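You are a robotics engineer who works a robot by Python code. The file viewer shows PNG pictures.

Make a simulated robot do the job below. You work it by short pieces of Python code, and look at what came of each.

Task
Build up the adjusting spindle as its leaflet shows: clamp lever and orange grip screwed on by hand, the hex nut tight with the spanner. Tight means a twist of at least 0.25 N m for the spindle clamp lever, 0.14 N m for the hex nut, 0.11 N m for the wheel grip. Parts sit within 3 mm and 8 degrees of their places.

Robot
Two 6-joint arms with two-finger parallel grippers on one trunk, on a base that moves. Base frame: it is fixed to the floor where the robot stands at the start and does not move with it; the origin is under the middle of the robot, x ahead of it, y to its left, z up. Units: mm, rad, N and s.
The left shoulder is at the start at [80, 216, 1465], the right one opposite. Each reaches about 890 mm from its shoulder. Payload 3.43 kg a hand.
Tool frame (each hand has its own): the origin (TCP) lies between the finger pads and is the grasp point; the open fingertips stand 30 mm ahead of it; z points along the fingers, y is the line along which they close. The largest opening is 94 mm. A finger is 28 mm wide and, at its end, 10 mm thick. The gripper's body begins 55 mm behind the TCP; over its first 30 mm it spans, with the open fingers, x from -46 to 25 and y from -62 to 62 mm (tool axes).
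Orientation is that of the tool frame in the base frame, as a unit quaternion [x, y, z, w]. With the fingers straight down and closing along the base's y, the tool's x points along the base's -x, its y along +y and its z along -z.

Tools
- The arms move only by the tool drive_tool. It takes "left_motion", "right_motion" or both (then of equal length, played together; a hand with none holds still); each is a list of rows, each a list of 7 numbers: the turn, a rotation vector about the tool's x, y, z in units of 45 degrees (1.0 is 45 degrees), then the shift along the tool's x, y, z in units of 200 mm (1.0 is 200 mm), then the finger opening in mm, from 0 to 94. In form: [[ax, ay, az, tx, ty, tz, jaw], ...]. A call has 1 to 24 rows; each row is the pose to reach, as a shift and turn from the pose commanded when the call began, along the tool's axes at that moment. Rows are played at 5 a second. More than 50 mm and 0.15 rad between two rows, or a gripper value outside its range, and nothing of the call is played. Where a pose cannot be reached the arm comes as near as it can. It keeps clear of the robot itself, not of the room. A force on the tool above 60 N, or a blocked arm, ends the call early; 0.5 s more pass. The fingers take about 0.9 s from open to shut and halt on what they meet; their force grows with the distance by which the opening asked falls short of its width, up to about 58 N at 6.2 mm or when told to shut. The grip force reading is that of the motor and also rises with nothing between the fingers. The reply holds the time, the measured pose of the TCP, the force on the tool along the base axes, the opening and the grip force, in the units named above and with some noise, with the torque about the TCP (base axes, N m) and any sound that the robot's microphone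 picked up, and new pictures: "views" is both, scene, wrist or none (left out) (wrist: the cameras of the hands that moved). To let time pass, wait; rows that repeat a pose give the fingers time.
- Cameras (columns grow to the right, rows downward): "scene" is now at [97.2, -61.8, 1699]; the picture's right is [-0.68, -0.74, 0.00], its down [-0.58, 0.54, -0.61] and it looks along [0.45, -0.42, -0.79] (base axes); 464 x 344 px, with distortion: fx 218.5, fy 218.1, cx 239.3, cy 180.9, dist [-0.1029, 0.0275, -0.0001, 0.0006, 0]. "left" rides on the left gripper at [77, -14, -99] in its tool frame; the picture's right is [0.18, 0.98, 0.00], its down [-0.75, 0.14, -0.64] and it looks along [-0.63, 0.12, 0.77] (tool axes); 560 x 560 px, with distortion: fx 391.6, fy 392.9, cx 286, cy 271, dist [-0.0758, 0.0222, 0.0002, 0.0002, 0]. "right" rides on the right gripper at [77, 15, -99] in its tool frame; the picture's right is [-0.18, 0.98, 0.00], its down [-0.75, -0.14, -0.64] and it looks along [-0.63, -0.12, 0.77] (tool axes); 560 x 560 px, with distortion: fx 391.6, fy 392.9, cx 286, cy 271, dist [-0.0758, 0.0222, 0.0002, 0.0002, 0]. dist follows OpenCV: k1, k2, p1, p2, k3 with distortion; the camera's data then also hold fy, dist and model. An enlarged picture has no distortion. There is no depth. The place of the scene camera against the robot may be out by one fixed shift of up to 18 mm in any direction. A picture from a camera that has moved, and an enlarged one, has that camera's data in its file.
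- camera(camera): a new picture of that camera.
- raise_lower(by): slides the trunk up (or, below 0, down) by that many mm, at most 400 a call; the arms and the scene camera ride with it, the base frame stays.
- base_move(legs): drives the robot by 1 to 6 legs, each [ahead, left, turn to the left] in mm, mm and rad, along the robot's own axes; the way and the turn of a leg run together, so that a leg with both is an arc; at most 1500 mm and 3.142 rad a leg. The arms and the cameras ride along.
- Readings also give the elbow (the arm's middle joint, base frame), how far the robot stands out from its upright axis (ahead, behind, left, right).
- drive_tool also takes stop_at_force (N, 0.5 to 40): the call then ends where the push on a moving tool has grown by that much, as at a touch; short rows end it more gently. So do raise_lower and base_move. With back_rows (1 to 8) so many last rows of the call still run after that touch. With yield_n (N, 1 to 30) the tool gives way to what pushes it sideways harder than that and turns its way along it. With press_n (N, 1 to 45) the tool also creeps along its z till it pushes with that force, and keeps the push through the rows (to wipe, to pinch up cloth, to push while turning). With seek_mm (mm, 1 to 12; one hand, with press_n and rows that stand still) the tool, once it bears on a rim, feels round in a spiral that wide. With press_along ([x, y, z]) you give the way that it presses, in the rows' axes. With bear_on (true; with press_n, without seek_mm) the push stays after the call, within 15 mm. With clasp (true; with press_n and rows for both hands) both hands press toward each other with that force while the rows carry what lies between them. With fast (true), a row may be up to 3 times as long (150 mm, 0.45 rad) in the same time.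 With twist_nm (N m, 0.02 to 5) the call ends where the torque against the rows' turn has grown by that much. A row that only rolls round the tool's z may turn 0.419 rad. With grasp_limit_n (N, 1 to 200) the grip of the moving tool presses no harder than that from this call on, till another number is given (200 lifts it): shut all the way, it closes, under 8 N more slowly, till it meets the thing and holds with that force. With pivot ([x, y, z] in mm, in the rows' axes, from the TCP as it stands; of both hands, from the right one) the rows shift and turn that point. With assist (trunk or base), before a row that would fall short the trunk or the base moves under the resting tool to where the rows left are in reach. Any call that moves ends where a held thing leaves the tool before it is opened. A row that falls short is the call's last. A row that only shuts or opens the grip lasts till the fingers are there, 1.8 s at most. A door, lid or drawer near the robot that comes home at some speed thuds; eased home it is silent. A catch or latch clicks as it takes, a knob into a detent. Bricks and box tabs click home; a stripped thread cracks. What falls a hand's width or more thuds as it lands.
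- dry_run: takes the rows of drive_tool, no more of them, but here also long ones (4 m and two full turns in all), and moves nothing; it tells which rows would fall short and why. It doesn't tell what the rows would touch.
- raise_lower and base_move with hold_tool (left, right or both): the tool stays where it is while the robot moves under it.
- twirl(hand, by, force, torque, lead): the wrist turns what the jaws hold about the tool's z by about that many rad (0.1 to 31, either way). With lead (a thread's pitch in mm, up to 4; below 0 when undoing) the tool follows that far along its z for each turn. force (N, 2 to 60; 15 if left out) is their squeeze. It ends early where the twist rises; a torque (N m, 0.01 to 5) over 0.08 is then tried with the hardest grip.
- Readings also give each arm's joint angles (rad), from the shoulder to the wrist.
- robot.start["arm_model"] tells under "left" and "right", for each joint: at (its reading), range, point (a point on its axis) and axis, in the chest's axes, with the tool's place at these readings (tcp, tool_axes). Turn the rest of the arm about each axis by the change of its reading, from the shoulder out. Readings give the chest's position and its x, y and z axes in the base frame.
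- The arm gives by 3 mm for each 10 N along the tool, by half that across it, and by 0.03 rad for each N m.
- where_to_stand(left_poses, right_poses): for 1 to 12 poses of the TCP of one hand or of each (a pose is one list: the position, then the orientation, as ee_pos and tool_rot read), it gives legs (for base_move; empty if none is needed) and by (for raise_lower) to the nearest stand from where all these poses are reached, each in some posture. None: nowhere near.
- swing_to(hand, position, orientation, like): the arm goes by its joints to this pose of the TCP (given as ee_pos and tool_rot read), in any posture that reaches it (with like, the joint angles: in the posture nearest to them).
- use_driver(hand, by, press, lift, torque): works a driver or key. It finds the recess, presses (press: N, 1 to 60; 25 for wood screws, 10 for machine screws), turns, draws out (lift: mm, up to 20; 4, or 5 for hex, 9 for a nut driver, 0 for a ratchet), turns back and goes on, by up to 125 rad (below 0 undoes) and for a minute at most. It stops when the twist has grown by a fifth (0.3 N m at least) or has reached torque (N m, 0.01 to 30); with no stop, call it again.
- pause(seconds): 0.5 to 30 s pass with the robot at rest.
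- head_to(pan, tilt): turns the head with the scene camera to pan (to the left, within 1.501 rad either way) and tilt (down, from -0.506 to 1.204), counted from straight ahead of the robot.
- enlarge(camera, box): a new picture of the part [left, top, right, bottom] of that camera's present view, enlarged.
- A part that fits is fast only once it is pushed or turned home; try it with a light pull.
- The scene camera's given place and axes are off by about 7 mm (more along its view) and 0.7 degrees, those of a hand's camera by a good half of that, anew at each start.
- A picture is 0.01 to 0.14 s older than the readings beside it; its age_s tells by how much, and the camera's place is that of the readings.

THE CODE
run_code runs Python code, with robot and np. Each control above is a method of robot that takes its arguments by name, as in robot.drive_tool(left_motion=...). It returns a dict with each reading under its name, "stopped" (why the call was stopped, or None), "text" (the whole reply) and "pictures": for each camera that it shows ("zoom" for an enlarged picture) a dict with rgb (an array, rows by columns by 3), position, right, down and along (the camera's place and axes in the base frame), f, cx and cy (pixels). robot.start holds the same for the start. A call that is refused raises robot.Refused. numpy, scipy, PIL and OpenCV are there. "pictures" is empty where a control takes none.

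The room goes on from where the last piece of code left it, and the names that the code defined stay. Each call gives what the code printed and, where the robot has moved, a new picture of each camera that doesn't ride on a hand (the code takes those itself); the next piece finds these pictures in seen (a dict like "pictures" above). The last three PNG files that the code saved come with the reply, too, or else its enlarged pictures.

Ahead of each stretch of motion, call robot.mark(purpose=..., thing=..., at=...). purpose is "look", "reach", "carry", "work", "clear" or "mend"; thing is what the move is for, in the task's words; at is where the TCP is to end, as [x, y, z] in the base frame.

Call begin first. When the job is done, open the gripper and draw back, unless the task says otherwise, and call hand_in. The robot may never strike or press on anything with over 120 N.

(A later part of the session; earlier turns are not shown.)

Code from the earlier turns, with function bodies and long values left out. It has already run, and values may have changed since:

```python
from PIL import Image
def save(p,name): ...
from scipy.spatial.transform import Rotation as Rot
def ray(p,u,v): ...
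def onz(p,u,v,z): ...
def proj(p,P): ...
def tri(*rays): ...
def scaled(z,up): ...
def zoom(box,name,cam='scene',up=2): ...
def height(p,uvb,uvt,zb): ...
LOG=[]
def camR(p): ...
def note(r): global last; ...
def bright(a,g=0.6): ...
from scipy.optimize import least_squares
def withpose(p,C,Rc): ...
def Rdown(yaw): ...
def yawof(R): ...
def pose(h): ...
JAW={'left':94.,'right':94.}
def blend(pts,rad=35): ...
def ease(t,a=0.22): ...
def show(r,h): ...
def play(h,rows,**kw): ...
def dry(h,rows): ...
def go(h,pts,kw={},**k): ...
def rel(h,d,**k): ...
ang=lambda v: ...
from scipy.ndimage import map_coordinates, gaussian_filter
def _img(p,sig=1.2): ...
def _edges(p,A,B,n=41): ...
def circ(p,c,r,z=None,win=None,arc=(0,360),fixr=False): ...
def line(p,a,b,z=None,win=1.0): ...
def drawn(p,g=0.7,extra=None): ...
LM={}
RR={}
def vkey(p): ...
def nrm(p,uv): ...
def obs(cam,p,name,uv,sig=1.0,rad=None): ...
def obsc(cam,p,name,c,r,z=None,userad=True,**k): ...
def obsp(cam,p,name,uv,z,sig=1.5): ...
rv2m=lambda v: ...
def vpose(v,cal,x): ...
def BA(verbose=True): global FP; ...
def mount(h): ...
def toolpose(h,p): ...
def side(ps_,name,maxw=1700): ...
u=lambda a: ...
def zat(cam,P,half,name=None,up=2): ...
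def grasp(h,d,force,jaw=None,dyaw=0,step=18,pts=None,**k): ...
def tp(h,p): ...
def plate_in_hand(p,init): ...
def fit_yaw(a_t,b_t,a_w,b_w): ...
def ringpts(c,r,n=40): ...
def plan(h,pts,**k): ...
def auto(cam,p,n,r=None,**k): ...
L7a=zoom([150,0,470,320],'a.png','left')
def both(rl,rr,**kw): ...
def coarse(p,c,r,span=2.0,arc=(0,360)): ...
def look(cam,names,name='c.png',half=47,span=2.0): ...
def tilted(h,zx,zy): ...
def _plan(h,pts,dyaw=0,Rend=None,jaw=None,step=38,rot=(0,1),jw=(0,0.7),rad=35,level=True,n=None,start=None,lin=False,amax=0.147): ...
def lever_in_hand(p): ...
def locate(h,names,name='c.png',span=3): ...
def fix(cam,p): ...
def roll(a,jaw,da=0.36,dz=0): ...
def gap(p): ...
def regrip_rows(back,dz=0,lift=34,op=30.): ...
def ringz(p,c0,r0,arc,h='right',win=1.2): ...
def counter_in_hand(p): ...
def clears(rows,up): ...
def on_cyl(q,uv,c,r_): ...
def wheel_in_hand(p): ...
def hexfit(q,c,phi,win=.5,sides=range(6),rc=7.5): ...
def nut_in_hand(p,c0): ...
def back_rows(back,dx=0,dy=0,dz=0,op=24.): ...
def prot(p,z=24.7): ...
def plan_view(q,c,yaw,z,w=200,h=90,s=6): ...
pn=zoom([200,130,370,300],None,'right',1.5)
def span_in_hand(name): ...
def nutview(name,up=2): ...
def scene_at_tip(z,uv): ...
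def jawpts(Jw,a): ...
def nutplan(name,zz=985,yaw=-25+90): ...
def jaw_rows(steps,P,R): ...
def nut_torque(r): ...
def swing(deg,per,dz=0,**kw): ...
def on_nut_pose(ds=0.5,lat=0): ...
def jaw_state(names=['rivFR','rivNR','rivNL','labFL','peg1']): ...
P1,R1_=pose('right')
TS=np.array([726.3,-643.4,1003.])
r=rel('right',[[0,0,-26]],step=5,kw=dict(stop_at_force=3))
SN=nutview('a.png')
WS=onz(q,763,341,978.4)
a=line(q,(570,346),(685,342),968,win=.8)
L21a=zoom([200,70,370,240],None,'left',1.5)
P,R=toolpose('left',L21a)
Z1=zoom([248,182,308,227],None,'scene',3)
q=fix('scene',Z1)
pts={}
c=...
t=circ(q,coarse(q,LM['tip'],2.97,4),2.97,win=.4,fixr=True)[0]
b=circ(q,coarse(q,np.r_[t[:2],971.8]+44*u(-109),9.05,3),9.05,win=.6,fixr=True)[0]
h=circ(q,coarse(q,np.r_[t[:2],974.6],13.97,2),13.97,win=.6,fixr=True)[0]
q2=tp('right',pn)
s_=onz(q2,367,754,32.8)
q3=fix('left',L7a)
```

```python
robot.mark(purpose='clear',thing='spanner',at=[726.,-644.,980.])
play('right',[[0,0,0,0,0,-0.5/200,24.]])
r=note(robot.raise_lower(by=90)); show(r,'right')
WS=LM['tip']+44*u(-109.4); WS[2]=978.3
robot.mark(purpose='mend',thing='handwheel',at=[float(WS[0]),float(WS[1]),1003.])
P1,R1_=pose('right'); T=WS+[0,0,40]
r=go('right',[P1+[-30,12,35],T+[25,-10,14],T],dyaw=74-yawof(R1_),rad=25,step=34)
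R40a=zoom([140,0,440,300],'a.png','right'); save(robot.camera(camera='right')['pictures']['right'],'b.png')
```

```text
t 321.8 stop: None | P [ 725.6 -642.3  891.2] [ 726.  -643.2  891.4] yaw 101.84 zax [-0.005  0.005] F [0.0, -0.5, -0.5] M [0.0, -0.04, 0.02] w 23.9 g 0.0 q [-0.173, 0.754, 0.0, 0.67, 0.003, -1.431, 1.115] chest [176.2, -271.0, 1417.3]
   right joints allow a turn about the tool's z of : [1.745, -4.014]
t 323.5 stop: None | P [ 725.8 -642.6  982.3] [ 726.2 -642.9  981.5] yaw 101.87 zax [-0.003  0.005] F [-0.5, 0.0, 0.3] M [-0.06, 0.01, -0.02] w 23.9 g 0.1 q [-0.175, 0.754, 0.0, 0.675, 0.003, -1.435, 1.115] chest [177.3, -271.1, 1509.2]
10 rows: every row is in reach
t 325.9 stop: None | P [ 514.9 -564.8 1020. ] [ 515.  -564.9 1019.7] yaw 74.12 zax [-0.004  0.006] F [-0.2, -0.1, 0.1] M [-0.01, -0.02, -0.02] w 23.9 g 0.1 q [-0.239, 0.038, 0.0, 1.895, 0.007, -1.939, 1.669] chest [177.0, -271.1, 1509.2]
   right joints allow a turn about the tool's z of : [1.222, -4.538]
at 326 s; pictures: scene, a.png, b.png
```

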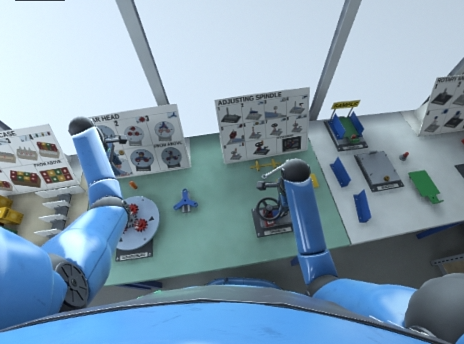

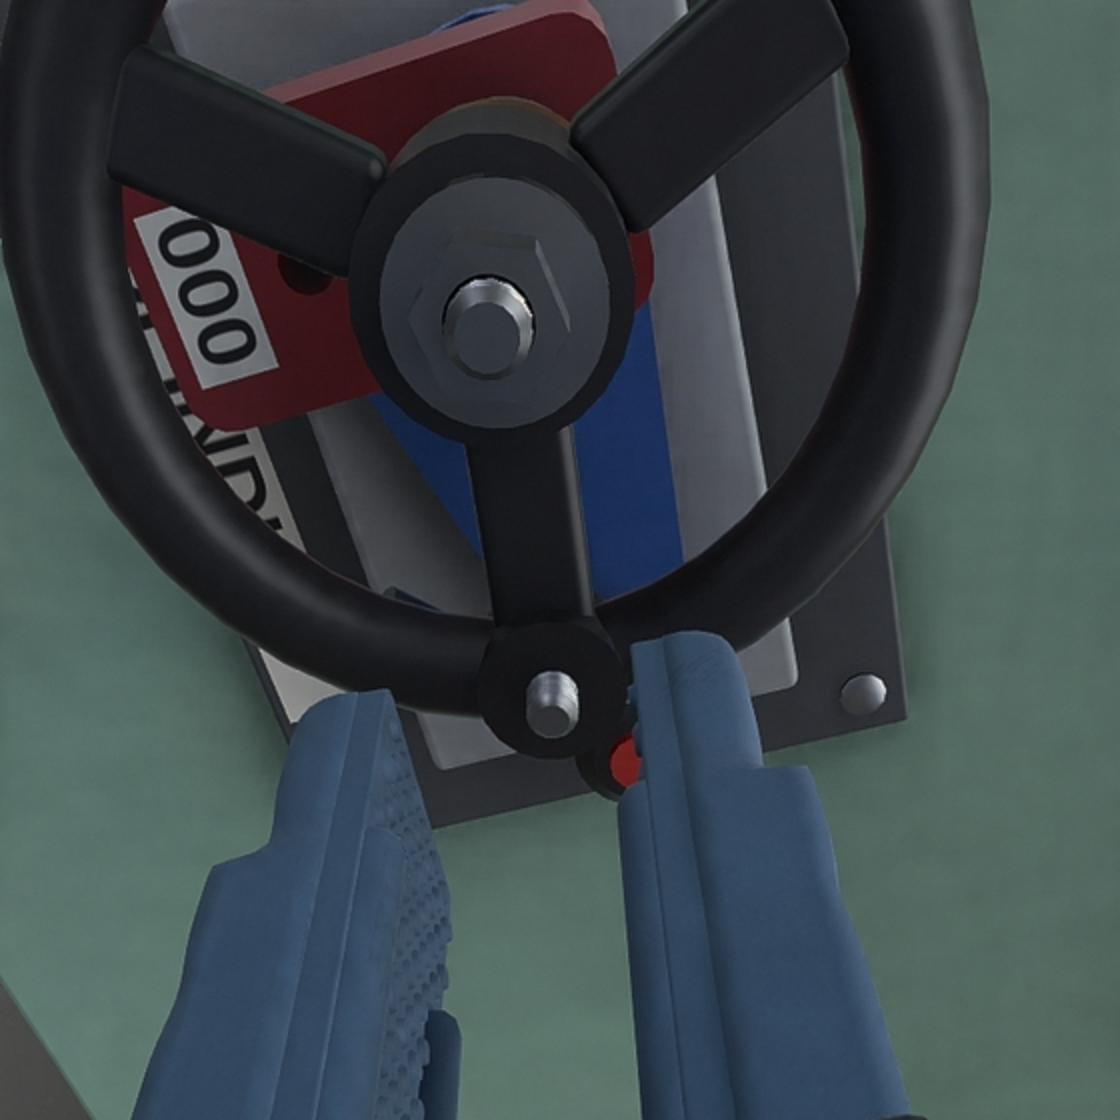

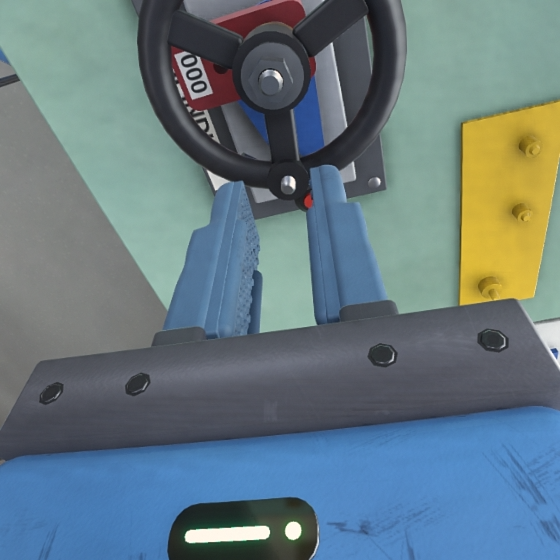

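```python
RR['tip']=2.99
def wheel_state(a0,phi0,name):
    P,R=locate('right',['tip','rivFR','peg1'],'c.png',span=3)
    p1=zat('right',LM['tip']-[0,0,4],47,None,1.5); q=fix('right',p1)
    best=None
    for ph in np.arange(phi0-10,phi0+10.1,1):
        im=_img(q); s=0
        for i in range(6):
            m=np.r_[LM['tip'][:2],984.0]+6.5*u(ph+60*i+30)+np.linspace(-3,3,12)[:,None]*u(ph+60*i+120)
            f=lambda X:np.stack([map_coordinates(im[...,k],proj(q,X)[:,::-1].T,order=1) for k in range(3)],-1)
            s+=np.linalg.norm((f(m+.12*u(ph+60*i+30))-f(m-.12*u(ph+60*i+30))).mean(0))
        if best is None or s>best[0]: best=(s,ph)
    c,phi,a=hexfit(q,np.r_[LM['tip'][:2],984.0],best[1],win=.25)
    c0=np.r_[LM['tip'][:2],978.0]+44*u(a0); p2=zat('right',c0,47,None,1.5); q2=fix('right',p2)
    s,r_,e=circ(q2,coarse(q2,c0,2.0,3.0),2.0,win=.2); print('stud',s,r_,e,'wheel %.2f'%ang(s-LM['tip']),np.linalg.norm((s-LM['tip'])[:2]),'nut %.2f'%phi)
    side([drawn(q),drawn(q2)],name); return P,R,s
P,R,WS=wheel_state(-109.4,27,'a.png'); print(WS-P)
```

```text
tip r 2.97 e 0.014 moved [15.8 -0. ]
   rivFR r 4.41 e 0.034 moved [ 3.6 -1.2]
   peg1 r 2.39 e 0.020 moved [-0. -4.]
located [ 514.5  -564.37 1020.49] yaw 74.16 [-0.003  0.005] res [0.4 0.5 0.9]
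   hex [ 530.831 -522.664   28.06     6.57 ] res 0.024
stud [ 516.366 -564.682  978.   ] 2.013357978483163 0.01109786140096336 wheel -108.98 44.46712510679459 nut 28.06
[  1.868  -0.312 -42.485]
at 326 s; pictures: c.png, a.png
```

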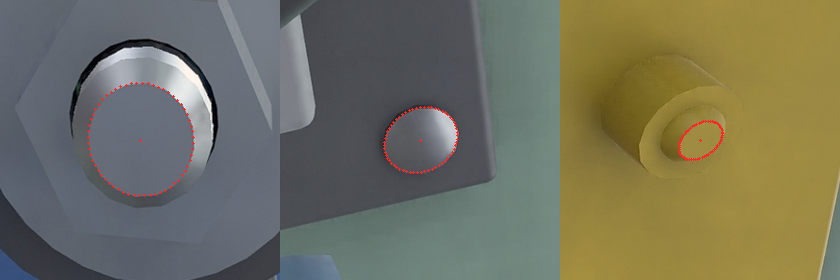

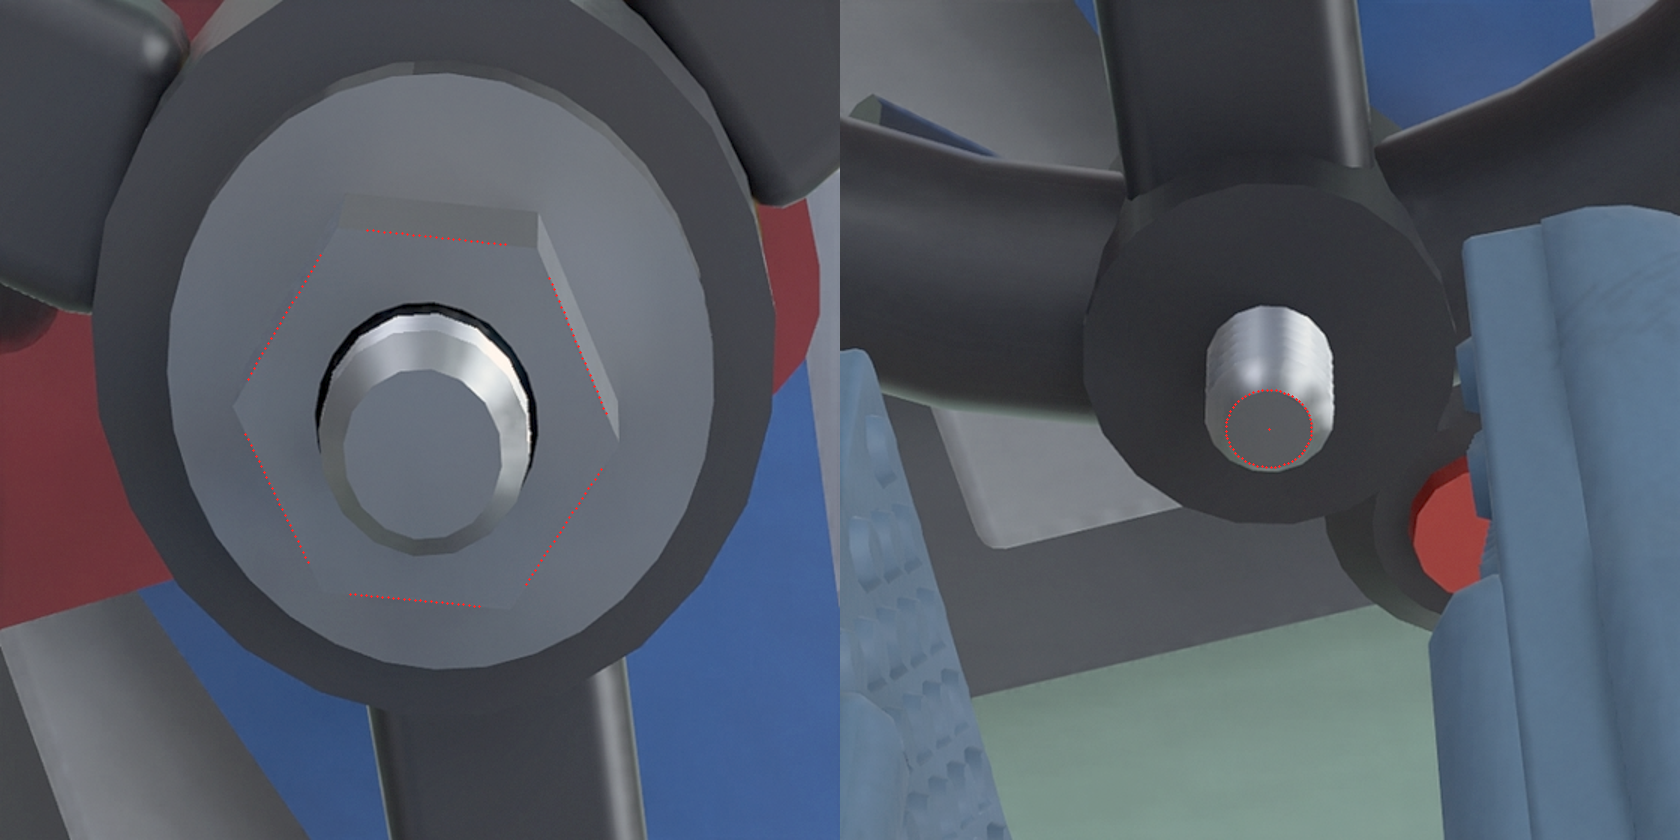

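```python
ty=u(-16); d=WS-P+7*ty; d[2]=1003.4-P[2]
r=rel('right',[d*[1,1,.45],d],step=8,rad=6)
r=rel('right',[4.8*ty],step=1.0,kw=dict(stop_at_force=15))
P,R,WS=wheel_state(-106.5,28,'a.png'); print(R.T@(WS-P))
```

```text
4 rows: every row is in reach
t 326.9 stop: None | P [ 525.8 -566.9 1002.2] [ 525.3 -566.8 1002.2] yaw 74.23 zax [-0.005  0.006] F [-0.6, 0.3, -0.8] M [-0.01, -0.01, 0.01] w 23.9 g 0.0 q [-0.237, 0.056, 0.0, 1.819, 0.007, -1.881, 1.665] chest [177.1, -271.1, 1509.2]
   right joints allow a turn about the tool's z of : [1.222, -4.538]
7 rows: every row is in reach
t 328.6 stop: None | P [ 527.2 -565.5 1002.8] [ 526.9 -566.4 1002.6] yaw 74.25 zax [-0.01   0.009] F [-4.4, 1.4, -0.9] M [0.03, 0.13, 0.01] w 24.3 g 2.2 q [-0.237, 0.068, 0.0, 1.805, 0.007, -1.887, 1.663] chest [175.6, -270.8, 1508.2]
   right joints allow a turn about the tool's z of : [1.222, -4.538]
   tip r 2.97 e 0.014 moved [5.6 1.8]
   rivFR r 4.42 e 0.029 moved [-0.9 -0.1]
   peg1 r 2.40 e 0.026 moved [-4.2 -2.8]
located [ 526.52 -566.92 1003.1 ] yaw 74.25 [-0.01   0.007] res [0.2 0.5 0.7]
   hex [ 530.815 -522.675   28.455    6.566] res 0.016
stud [ 516.677 -564.731  978.   ] 2.0195038087306147 0.010535185623552934 wheel -108.58 44.413506374218244 nut 28.45
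[-0.664 -9.773 25.21 ]
at 329 s; pictures: scene, c.png, a.png
```

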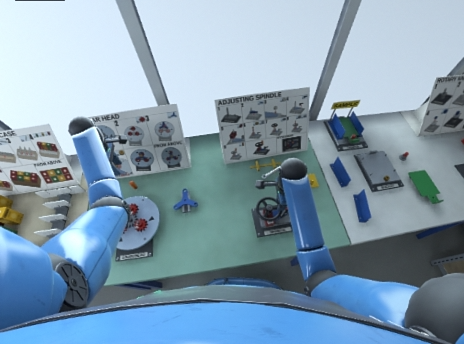

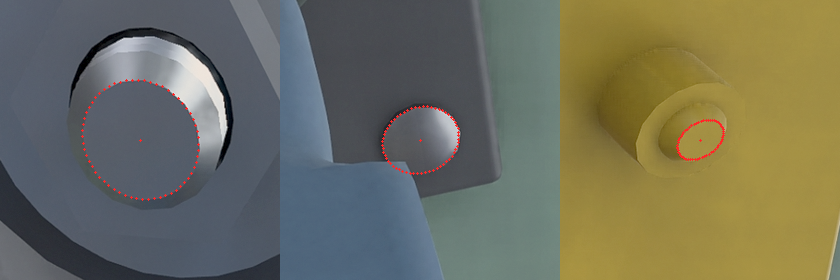

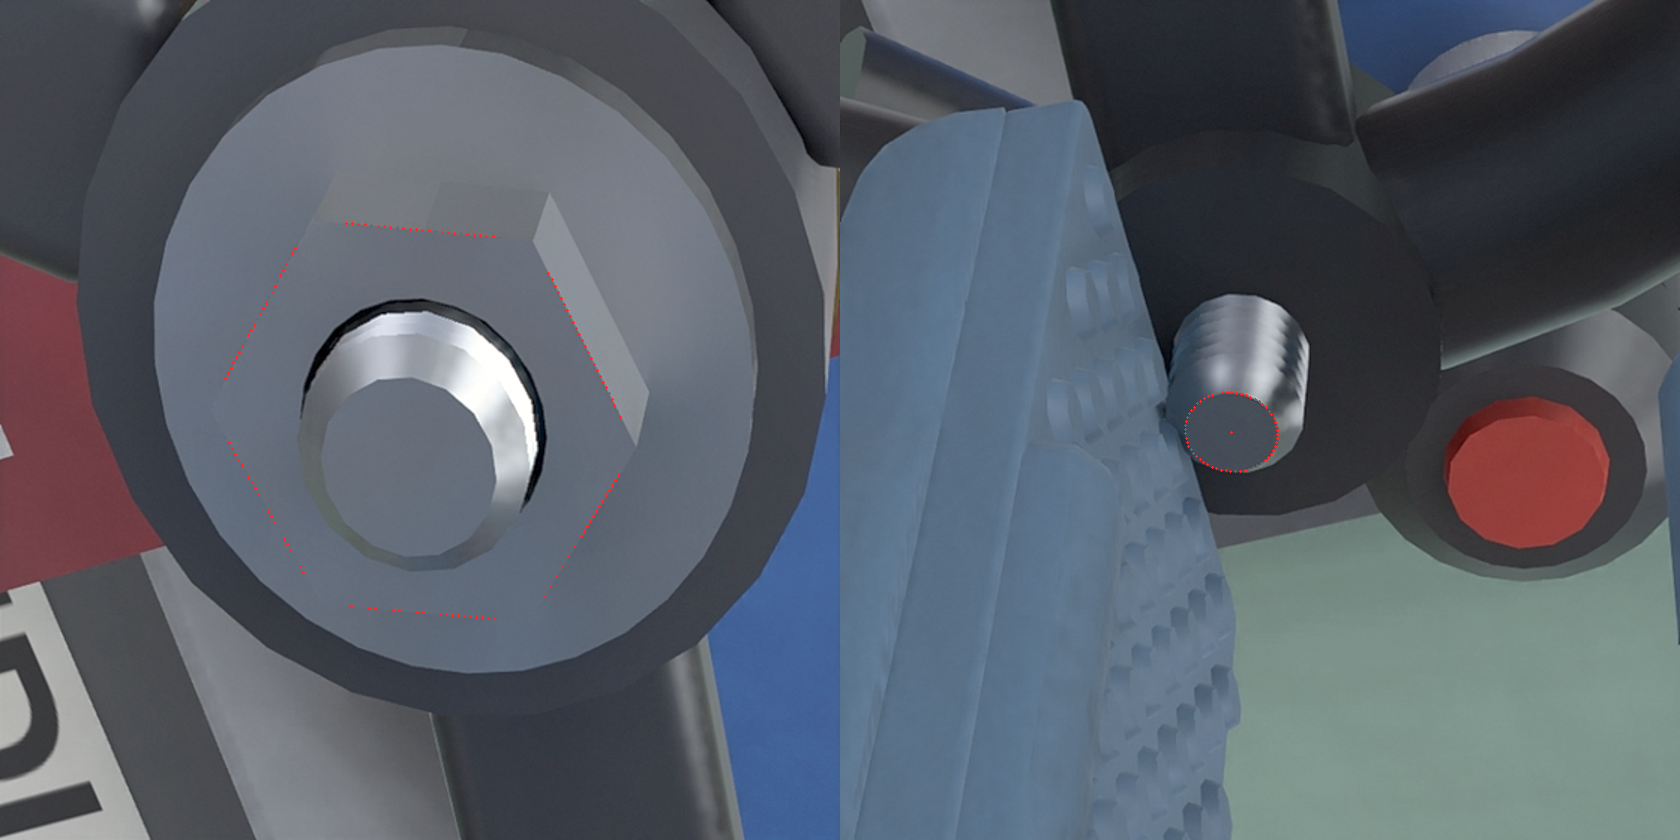

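```python
import inspect
print(pose('right'), pose('left'), JAW)
```

```text
(array([ 526.872, -566.389, 1002.569]), array([[ 0.272,  0.962, -0.01 ],
       [ 0.962, -0.271,  0.009],
       [ 0.006, -0.012, -1.   ]])) (array([ 883.906,  -17.218, 1055.396]), array([[-0.198, -0.98 , -0.   ],
       [-0.98 ,  0.198,  0.003],
       [-0.003,  0.001, -1.   ]])) {'left': 40.0, 'right': 24.0}
at 329 s; pictures: none, as the robot has not moved
```

```python
P,R,s=wheel_state(-108.6,28.4,'a.png')
p=robot.camera(camera='right')['pictures']['right']; Image.fromarray(p['rgb']).resize((1120,1120),Image.LANCZOS).save('b.png')
```

```text
tip r 2.99 e 0.015 moved [0.3 0.3]
   rivFR r 4.42 e 0.032 moved [-0.9 -0.2]
   peg1 r 2.40 e 0.029 moved [-4.2 -2.7]
located [ 526.52 -566.92 1003.09] yaw 74.25 [-0.01   0.007] res [0.2 0.5 0.7]
   hex [ 530.819 -522.676   28.503    6.565] res 0.019
stud [ 516.682 -564.75   978.   ] 2.022812729647411 0.01369362864201129 wheel -108.56 44.42966517125786 nut 28.50
at 329 s; pictures: c.png, a.png, b.png
```

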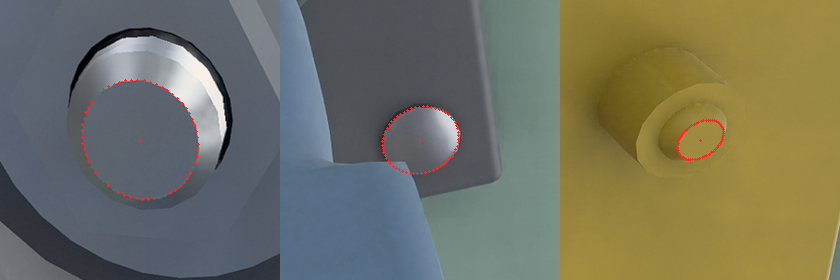

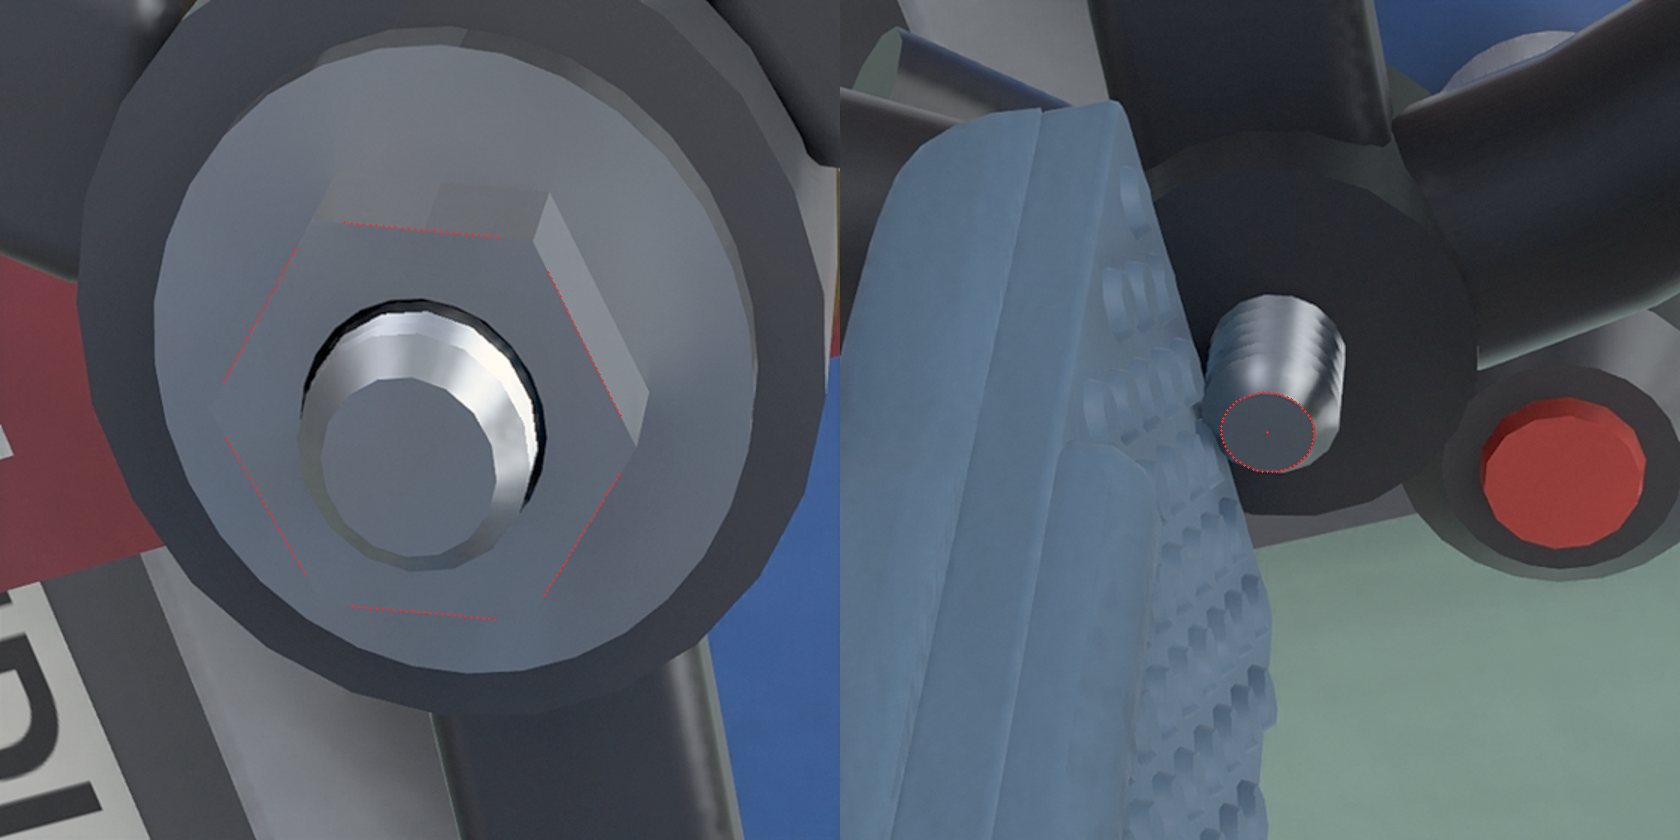

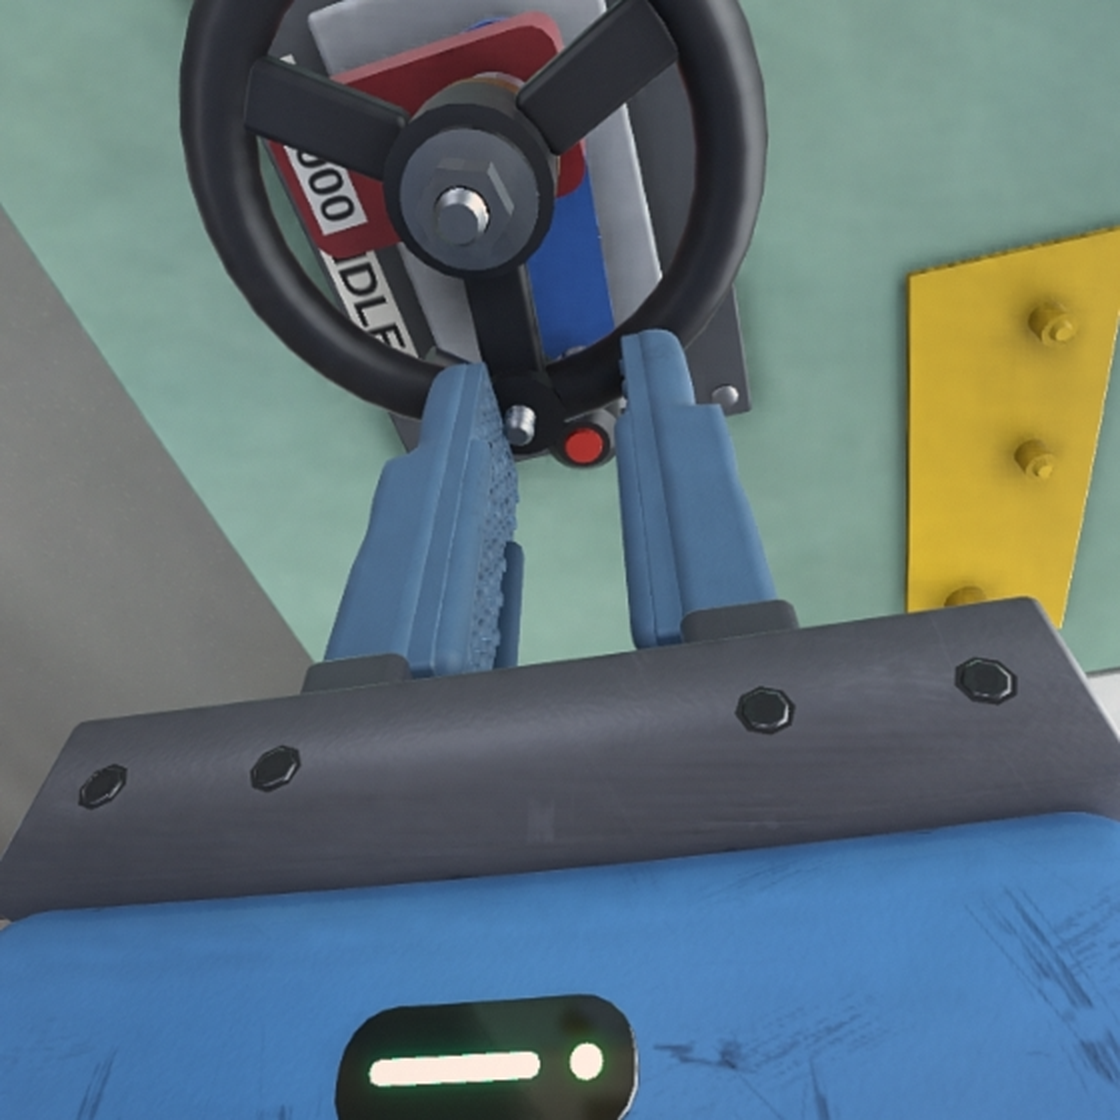

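```python
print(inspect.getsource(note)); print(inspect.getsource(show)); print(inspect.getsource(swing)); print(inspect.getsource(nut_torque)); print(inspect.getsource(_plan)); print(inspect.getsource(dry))
print(len(LOG), [type(x) for x in LOG[-1]])
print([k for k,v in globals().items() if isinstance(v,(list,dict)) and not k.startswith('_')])
for e in [x for x in LOG if x[0]=='right'][-22:]:
    print(e[1].round(1), '%.2f'%yawof(Rot.from_quat(e[2]).as_matrix()))
```

```text
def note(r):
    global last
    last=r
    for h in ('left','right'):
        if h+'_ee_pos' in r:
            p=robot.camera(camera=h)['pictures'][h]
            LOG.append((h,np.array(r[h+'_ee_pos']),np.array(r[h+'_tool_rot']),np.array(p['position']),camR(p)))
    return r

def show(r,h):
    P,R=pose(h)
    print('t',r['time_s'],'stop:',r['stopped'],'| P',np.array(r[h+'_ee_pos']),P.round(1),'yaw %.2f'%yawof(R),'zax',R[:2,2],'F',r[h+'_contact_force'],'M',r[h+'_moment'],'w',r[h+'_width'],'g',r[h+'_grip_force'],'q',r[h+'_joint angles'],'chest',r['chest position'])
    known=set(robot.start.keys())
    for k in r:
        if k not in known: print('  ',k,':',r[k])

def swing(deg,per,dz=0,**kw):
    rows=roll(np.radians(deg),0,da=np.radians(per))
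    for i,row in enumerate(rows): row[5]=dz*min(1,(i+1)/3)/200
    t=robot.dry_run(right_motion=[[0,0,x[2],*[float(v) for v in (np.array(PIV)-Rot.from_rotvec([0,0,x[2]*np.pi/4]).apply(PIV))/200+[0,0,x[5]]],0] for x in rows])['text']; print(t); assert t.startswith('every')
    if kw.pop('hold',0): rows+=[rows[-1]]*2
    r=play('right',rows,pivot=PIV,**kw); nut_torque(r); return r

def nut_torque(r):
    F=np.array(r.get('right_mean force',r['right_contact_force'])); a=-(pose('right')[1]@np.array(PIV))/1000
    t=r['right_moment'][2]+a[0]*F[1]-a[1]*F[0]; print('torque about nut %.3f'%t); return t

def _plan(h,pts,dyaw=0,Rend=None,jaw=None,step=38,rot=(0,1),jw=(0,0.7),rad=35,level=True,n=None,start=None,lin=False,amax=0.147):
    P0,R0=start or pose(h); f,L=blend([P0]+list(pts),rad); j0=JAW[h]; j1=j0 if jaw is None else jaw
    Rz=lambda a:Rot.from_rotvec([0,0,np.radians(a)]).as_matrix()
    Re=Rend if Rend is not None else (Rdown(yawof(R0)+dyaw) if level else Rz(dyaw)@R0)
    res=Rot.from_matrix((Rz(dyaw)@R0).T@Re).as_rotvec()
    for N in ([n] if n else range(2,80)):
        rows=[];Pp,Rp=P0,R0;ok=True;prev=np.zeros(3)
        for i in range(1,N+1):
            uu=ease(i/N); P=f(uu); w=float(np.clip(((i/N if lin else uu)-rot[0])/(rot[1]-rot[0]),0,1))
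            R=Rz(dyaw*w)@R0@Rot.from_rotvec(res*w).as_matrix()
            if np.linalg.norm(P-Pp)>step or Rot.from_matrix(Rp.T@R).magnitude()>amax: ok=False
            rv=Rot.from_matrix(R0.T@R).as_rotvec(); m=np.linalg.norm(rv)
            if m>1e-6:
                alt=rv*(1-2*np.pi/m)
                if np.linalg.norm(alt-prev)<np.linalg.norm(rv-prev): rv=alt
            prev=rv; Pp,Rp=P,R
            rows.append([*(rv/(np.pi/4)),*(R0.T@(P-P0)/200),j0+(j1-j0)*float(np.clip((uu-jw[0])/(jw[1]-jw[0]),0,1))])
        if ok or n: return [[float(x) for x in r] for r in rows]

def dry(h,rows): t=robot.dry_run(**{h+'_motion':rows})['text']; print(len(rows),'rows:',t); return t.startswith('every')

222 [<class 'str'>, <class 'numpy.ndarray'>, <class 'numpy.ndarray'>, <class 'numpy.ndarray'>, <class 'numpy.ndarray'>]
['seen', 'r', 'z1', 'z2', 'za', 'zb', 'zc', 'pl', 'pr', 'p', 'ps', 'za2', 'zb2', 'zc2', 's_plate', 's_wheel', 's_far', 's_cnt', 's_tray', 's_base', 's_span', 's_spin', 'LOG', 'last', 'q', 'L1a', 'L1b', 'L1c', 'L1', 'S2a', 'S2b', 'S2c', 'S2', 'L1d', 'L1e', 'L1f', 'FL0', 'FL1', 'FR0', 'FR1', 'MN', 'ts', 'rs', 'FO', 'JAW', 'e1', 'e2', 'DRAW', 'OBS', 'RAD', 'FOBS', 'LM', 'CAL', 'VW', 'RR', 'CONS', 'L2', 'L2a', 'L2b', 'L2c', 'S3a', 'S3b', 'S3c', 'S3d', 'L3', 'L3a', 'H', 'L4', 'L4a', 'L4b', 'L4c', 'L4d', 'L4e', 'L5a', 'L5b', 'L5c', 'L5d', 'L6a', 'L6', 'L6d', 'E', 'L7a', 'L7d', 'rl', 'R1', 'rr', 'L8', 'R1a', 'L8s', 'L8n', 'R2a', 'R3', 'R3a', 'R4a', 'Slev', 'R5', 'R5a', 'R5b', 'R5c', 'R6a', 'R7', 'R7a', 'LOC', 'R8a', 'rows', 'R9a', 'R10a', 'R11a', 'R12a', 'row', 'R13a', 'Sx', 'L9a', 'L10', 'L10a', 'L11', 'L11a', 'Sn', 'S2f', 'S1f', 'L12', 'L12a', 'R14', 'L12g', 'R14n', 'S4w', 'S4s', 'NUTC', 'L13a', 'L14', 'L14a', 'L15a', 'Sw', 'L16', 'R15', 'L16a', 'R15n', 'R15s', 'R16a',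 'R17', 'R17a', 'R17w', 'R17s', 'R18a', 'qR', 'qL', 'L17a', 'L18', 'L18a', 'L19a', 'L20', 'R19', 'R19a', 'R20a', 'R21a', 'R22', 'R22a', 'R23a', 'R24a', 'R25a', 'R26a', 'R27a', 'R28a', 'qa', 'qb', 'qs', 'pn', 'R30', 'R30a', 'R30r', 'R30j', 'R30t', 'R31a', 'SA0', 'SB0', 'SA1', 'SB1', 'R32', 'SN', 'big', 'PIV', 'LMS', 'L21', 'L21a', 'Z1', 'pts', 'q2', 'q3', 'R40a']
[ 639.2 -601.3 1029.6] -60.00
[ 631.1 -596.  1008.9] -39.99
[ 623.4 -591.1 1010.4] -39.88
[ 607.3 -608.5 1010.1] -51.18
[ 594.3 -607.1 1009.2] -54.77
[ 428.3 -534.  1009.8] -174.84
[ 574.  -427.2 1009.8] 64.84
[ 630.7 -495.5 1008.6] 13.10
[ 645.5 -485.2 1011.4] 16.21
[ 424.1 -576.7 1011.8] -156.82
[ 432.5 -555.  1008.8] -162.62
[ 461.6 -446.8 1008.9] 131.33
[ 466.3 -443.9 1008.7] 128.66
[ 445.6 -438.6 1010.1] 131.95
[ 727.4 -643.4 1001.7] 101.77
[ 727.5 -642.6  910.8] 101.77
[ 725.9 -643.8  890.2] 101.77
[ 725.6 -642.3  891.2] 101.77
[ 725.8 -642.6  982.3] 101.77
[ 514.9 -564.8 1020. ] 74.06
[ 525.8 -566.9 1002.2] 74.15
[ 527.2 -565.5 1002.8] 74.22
at 329 s; pictures: none, as the robot has not moved
```

```python
ty=u(-16)
robot.mark(purpose='mend',thing='handwheel',at=[float(x) for x in pose('right')[0]+1.5*ty])
rows=plan('right',[pose('right')[0]+1.5*ty],step=.8,level=False)
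print(np.array(rows).round(4))
r=play('right',rows+[rows[-1]]*2,stop_at_force=7)
P,R,s=wheel_state(-107.5,28.4,'a.png')
```

```text
[[ 0.     0.     0.    -0.     0.004  0.    24.   ]
 [ 0.     0.     0.    -0.     0.007  0.    24.   ]]
t 329.5 stop: None | P [ 527.7 -565.6 1002.7] [ 527.5 -566.7 1002.3] yaw 74.22 zax [-0.013  0.009] F [-6.6, -0.1, 2.5] M [0.0, 0.18, 0.01] w 24.4 g 3.1 q [-0.237, 0.07, 0.0, 1.801, 0.007, -1.887, 1.665] chest [175.3, -271.3, 1508.2]
   left_mean force : [-0.49, 0.22, 0.26]
   right_mean force : [-6.15, 0.37, 1.46]
   right joints allow a turn about the tool's z of : [1.222, -4.538]
   tip r 2.97 e 0.014 moved [15.  2.]
   rivFR r 4.42 e 0.045 moved [ 1.  -1.5]
   peg1 r 2.40 e 0.020 moved [-3.9 -3.4]
located [ 527.02 -567.05 1003.09] yaw 74.20 [-0.012  0.007] res [0.4 0.5 0.8]
   hex [ 530.815 -522.666   28.842    6.569] res 0.023
stud [ 517.051 -564.869  978.   ] 2.023594997560614 0.012216505398092936 wheel -108.06 44.42746733159751 nut 28.84
at 330 s; pictures: scene, c.png, a.png
```

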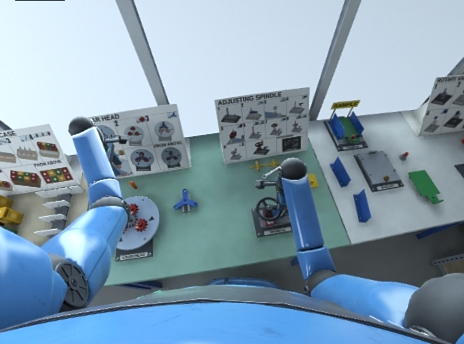

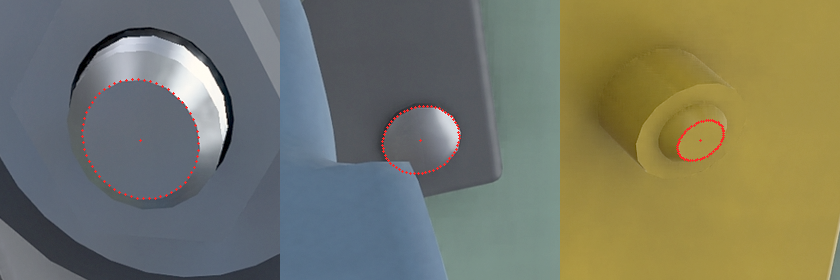

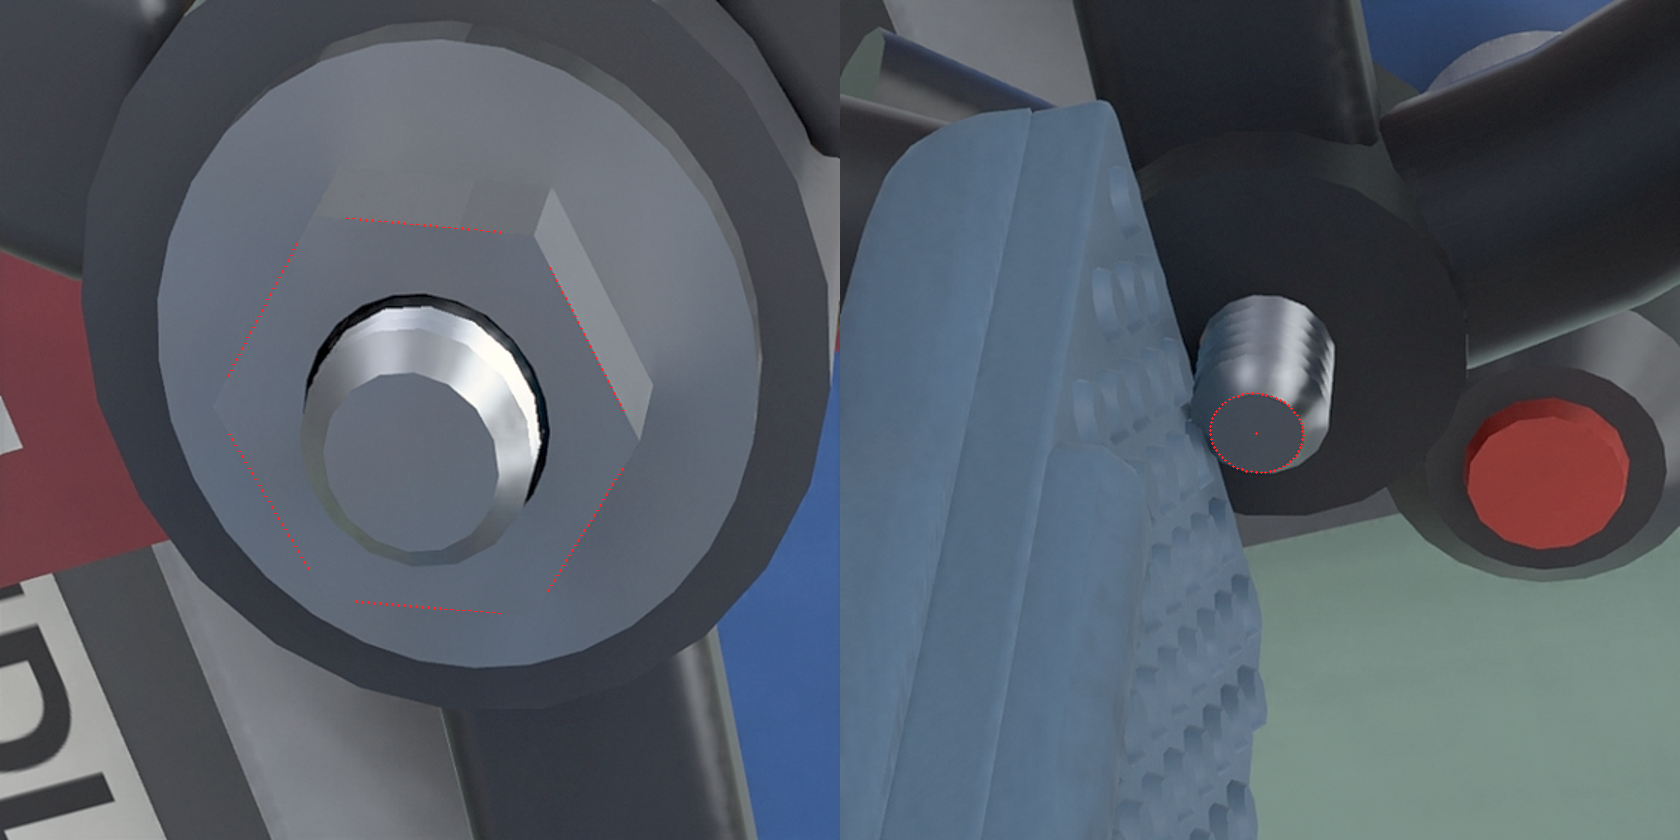

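```python
for k,v in list(globals().items()):
    if isinstance(v,dict) and 'rgb' in v and 'position' in v and k[0] in 'LR' and v['f']>900:
        try:
            uv=proj(v,LM['tip']); d=np.linalg.norm(np.array(v['position'])-LM['tip'])
            if 20<uv[0]<v['rgb'].shape[1]-20 and 20<uv[1]<v['rgb'].shape[0]-20: print(k,round(v['f']),v['rgb'].shape,np.round(uv),round(d),'px/mm %.1f'%(v['f']/d))
        except Exception as e: print(k,e)
```

```text
L1a 2019 (1120, 1120, 3) [646. 417.] 170 px/mm 11.9
L4a 1312 (1120, 1120, 3) [644. 296.] 142 px/mm 9.2
L4b 3441 (840, 840, 3) [286. 415.] 142 px/mm 24.2
L5a 1312 (1120, 1120, 3) [685. 363.] 128 px/mm 10.2
L5b 3441 (840, 840, 3) [391. 589.] 128 px/mm 26.9
L6a 1312 (1120, 1120, 3) [814. 643.] 77 px/mm 17.1
L10a 1960 (1120, 1120, 3) [593. 282.] 166 px/mm 11.8
L11a 1327 (1120, 1120, 3) [ 555. 1080.] 88 px/mm 15.1
L14a 1619 (840, 840, 3) [421. 220.] 173 px/mm 9.4
L15a 1144 (840, 840, 3) [398. 704.] 108 px/mm 10.6
R17a 1619 (840, 840, 3) [403. 295.] 161 px/mm 10.1
R18a 1342 (840, 840, 3) [414. 603.] 120 px/mm 11.2
L18a 1312 (1120, 1120, 3) [534. 689.] 169 px/mm 7.8
L19a 1312 (1120, 1120, 3) [543. 851.] 135 px/mm 9.7
R22a 1907 (840, 840, 3) [437. 398.] 161 px/mm 11.8
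R23a 1907 (840, 840, 3) [434. 451.] 150 px/mm 12.7
R24a 1907 (840, 840, 3) [437. 565.] 140 px/mm 13.6
R27a 1912 (840, 840, 3) [451. 380.] 165 px/mm 11.6
R28a 1912 (840, 840, 3) [450. 453.] 151 px/mm 12.7
R40a 1401 (1120, 1120, 3) [492. 349.] 135 px/mm 10.4
at 330 s; pictures: none, as the robot has not moved
```

```python
import cv2
def rect(q,c,half,n=400):
    g=np.linspace(-half,half,n); X,Y=np.meshgrid(g,-g); uv=proj(q,np.c_[c[0]+X.ravel(),c[1]+Y.ravel(),np.full(n*n,c[2])])
    return cv2.remap(q['rgb'],uv[:,0].reshape(n,n).astype('f4'),uv[:,1].reshape(n,n).astype('f4'),cv2.INTER_CUBIC)
def facet(q,c0,r,span=3,w=.25,orders=(12,16,18,20,24,32,48)):
    c,rr_,e=circ(q,coarse(q,c0,r,span),r,win=.3)
    a=np.radians(np.arange(0,360,1.)); d=np.c_[np.cos(a),np.sin(a),0*a]
    E=_edges(q,c+d*(rr_-w),c+d*(rr_+w)); rad=np.linalg.norm(E[:,:2]-c[:2],axis=1); a=np.arctan2(E[:,1]-c[1],E[:,0]-c[0])
    out=[]
    for N in orders:
        A=np.c_[np.cos(N*a),np.sin(N*a),np.ones_like(a),np.cos(a),np.sin(a),np.cos(2*a),np.sin(2*a),np.cos(3*a),np.sin(3*a),np.cos(4*a),np.sin(4*a)]
        x=least_squares(lambda x:A@x-rad,np.r_[0,0,rr_,np.zeros(8)],loss='cauchy',f_scale=.02).x
        out.append('%d: %.3f @%.1f'%(N,np.hypot(*x[:2]),np.degrees(np.arctan2(x[1],x[0]))/N%(360/N)))
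    return c,out
R41a=zat('right',LM['tip']-[0,0,4],47,None,1.5)
ims=[]
for k in ['L4b','L5b','L6a','L11a','R18a','R24a','R28a','R41a']:
    q=fix('left' if k[0]=='L' else 'right',globals()[k])
    try:
        c,o=facet(q,LM['tip'],3.0); print(k,c.round(1),o); ims.append(rect(q,c,5))
    except Exception as e: print(k,e)
while len(ims)<8: ims.append(ims[-1]*0)
Image.fromarray(np.vstack([np.hstack(ims[:4]),np.hstack(ims[4:])])).save('a.png')
```

```text
L4b [ 530.8 -522.6  988.4] ['12: 0.002 @19.2', '16: 0.023 @10.6', '18: 0.005 @15.4', '20: 0.003 @1.2', '24: 0.003 @5.1', '32: 0.004 @10.3', '48: 0.005 @7.1']
L5b [ 530.8 -522.6  988.4] ['12: 0.003 @6.4', '16: 0.021 @10.7', '18: 0.004 @19.9', '20: 0.001 @14.7', '24: 0.002 @14.3', '32: 0.004 @1.4', '48: 0.002 @6.4']
L6a [ 530.8 -522.6  988.4] ['12: 0.003 @16.5', '16: 0.019 @10.5', '18: 0.004 @13.0', '20: 0.004 @4.2', '24: 0.002 @9.4', '32: 0.006 @10.8', '48: 0.001 @7.3']
L11a [ 531.4 -523.8  988.4] ['12: 0.082 @15.5', '16: 0.076 @8.0', '18: 0.070 @8.7', '20: 0.102 @13.0', '24: 0.064 @13.6', '32: 0.053 @1.2', '48: 0.044 @2.7']
R18a [ 530.4 -523.6  988.4] ['12: 0.005 @14.1', '16: 0.015 @13.0', '18: 0.002 @11.1', '20: 0.006 @2.0', '24: 0.005 @4.9', '32: 0.003 @3.6', '48: 0.003 @6.0']
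R24a [ 529.7 -523.3  988.4] ['12: 0.004 @9.7', '16: 0.020 @11.0', '18: 0.004 @5.4', '20: 0.002 @4.0', '24: 0.003 @8.5', '32: 0.004 @8.7', '48: 0.002 @1.6']
R28a [ 530.6 -522.6  988.4] ['12: 0.005 @18.4', '16: 0.014 @10.5', '18: 0.006 @11.3', '20: 0.007 @5.8', '24: 0.006 @11.8', '32: 0.003 @9.5', '48: 0.002 @4.2']
R41a [ 530.8 -522.7  988.4] ['12: 0.003 @25.8', '16: 0.023 @10.6', '18: 0.002 @15.8', '20: 0.002 @10.2', '24: 0.000 @8.8', '32: 0.002 @10.9', '48: 0.004 @6.8']
at 330 s; pictures: a.png
```

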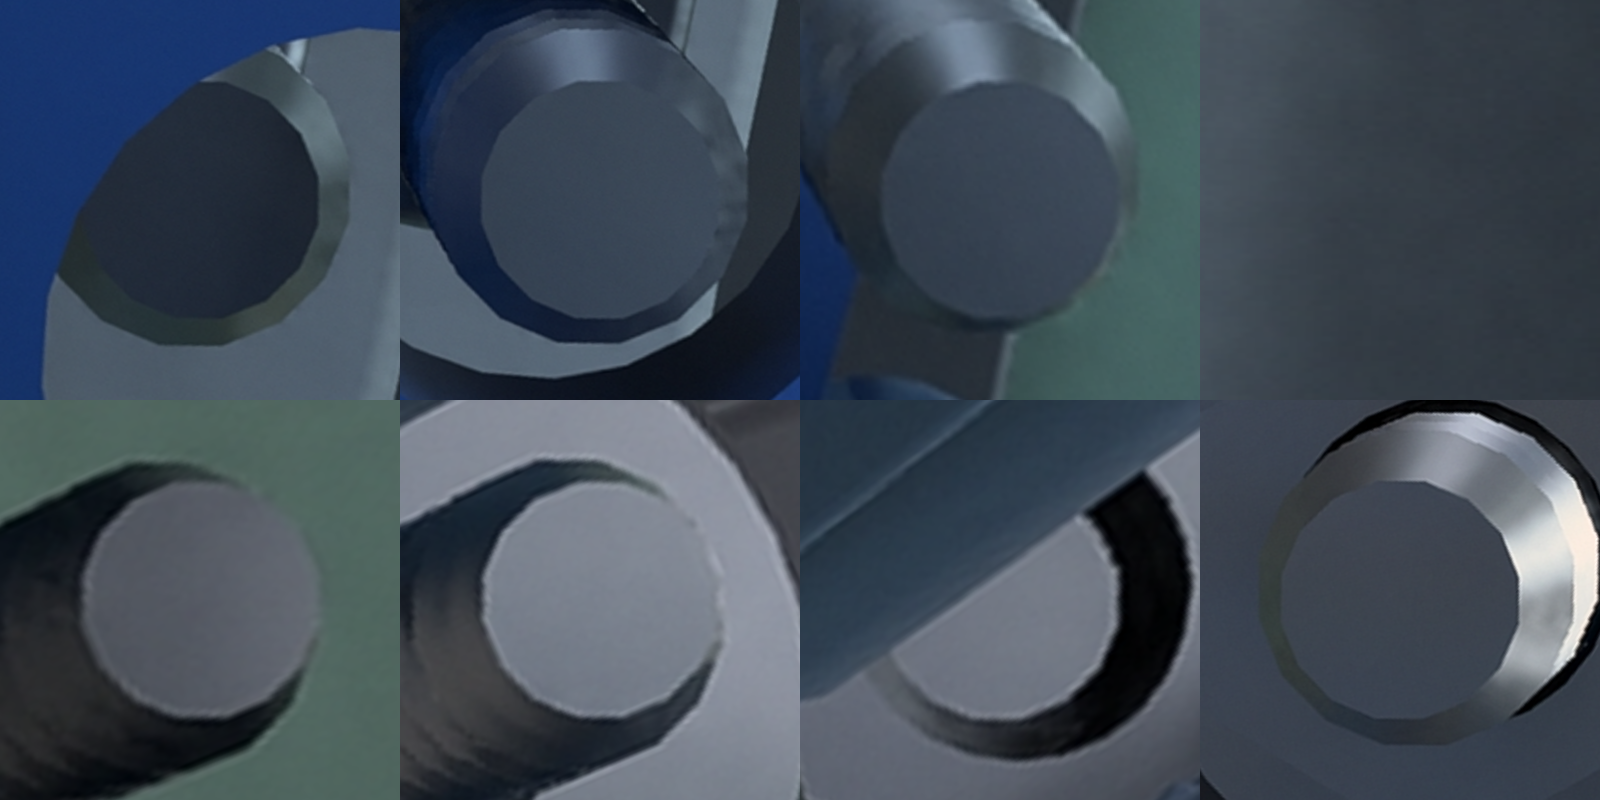

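```python
def phases():
    q=fix('right',zat('right',LM['tip']-[0,0,8],60,None,1.5))
    for nm,z,r in (('washer',977.5,12.),):
        c,o=facet(q,np.r_[LM['tip'][:2],z],r,span=1.2,orders=(20,24,28,32,36,40,48)); print(nm,c.round(2),o)
    return q
phases()
robot.mark(purpose='mend',thing='handwheel',at=[float(x) for x in pose('right')[0]+6*u(-14)])
rows=[[0,0,0,0,y/200,0,24.] for y in (.75,1.5,2.25,3.)]
r=play('right',rows+[rows[-1]]*2,stop_at_force=8)
P,R,s=wheel_state(-105,31,'a.png'); phases()
```

```text
washer [ 530.07 -523.07  977.5 ] ['20: 0.011 @8.3', '24: 0.011 @9.3', '28: 0.007 @7.8', '32: 0.009 @5.5', '36: 0.016 @5.7', '40: 0.008 @7.3', '48: 0.008 @3.3']
t 330.9 stop: None | P [ 530.2 -567.1 1003.3] [ 530.1 -567.7 1003.1] yaw 74.23 zax [-0.02  0.01] F [-11.1, 1.9, 2.1] M [0.08, 0.34, 0.02] w 24.9 g 5.1 q [-0.237, 0.079, 0.0, 1.789, 0.007, -1.89, 1.663] chest [174.6, -270.7, 1507.9]
   left_mean force : [0.22, -0.09, -0.18]
   right_mean force : [-10.16, 1.96, 1.9]
   right joints allow a turn about the tool's z of : [1.222, -4.538]
   tip r 3.00 e 0.016 moved [37.8 -0.5]
   rivFR r 4.45 e 0.034 moved [14.1  0.8]
   peg1 r 2.41 e 0.022 moved [13.9 -2.6]
located [ 528.47 -567.35 1003.5 ] yaw 74.22 [-0.02   0.009] res [0.3 0.8 0.6]
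   hex [ 530.818 -522.659   29.721    6.598] res 0.03
stud [ 517.789 -565.266  978.   ] 2.027470317879976 0.014181972012888622 wheel -107.00 44.58312472822843 nut 29.72
washer [ 530.15 -523.13  977.5 ] ['20: 0.029 @8.9', '24: 0.005 @11.0', '28: 0.012 @6.7', '32: 0.022 @5.3', '36: 0.020 @7.0', '40: 0.014 @8.0', '48: 0.004 @6.4']
at 331 s; pictures: scene, c.png, a.png
```

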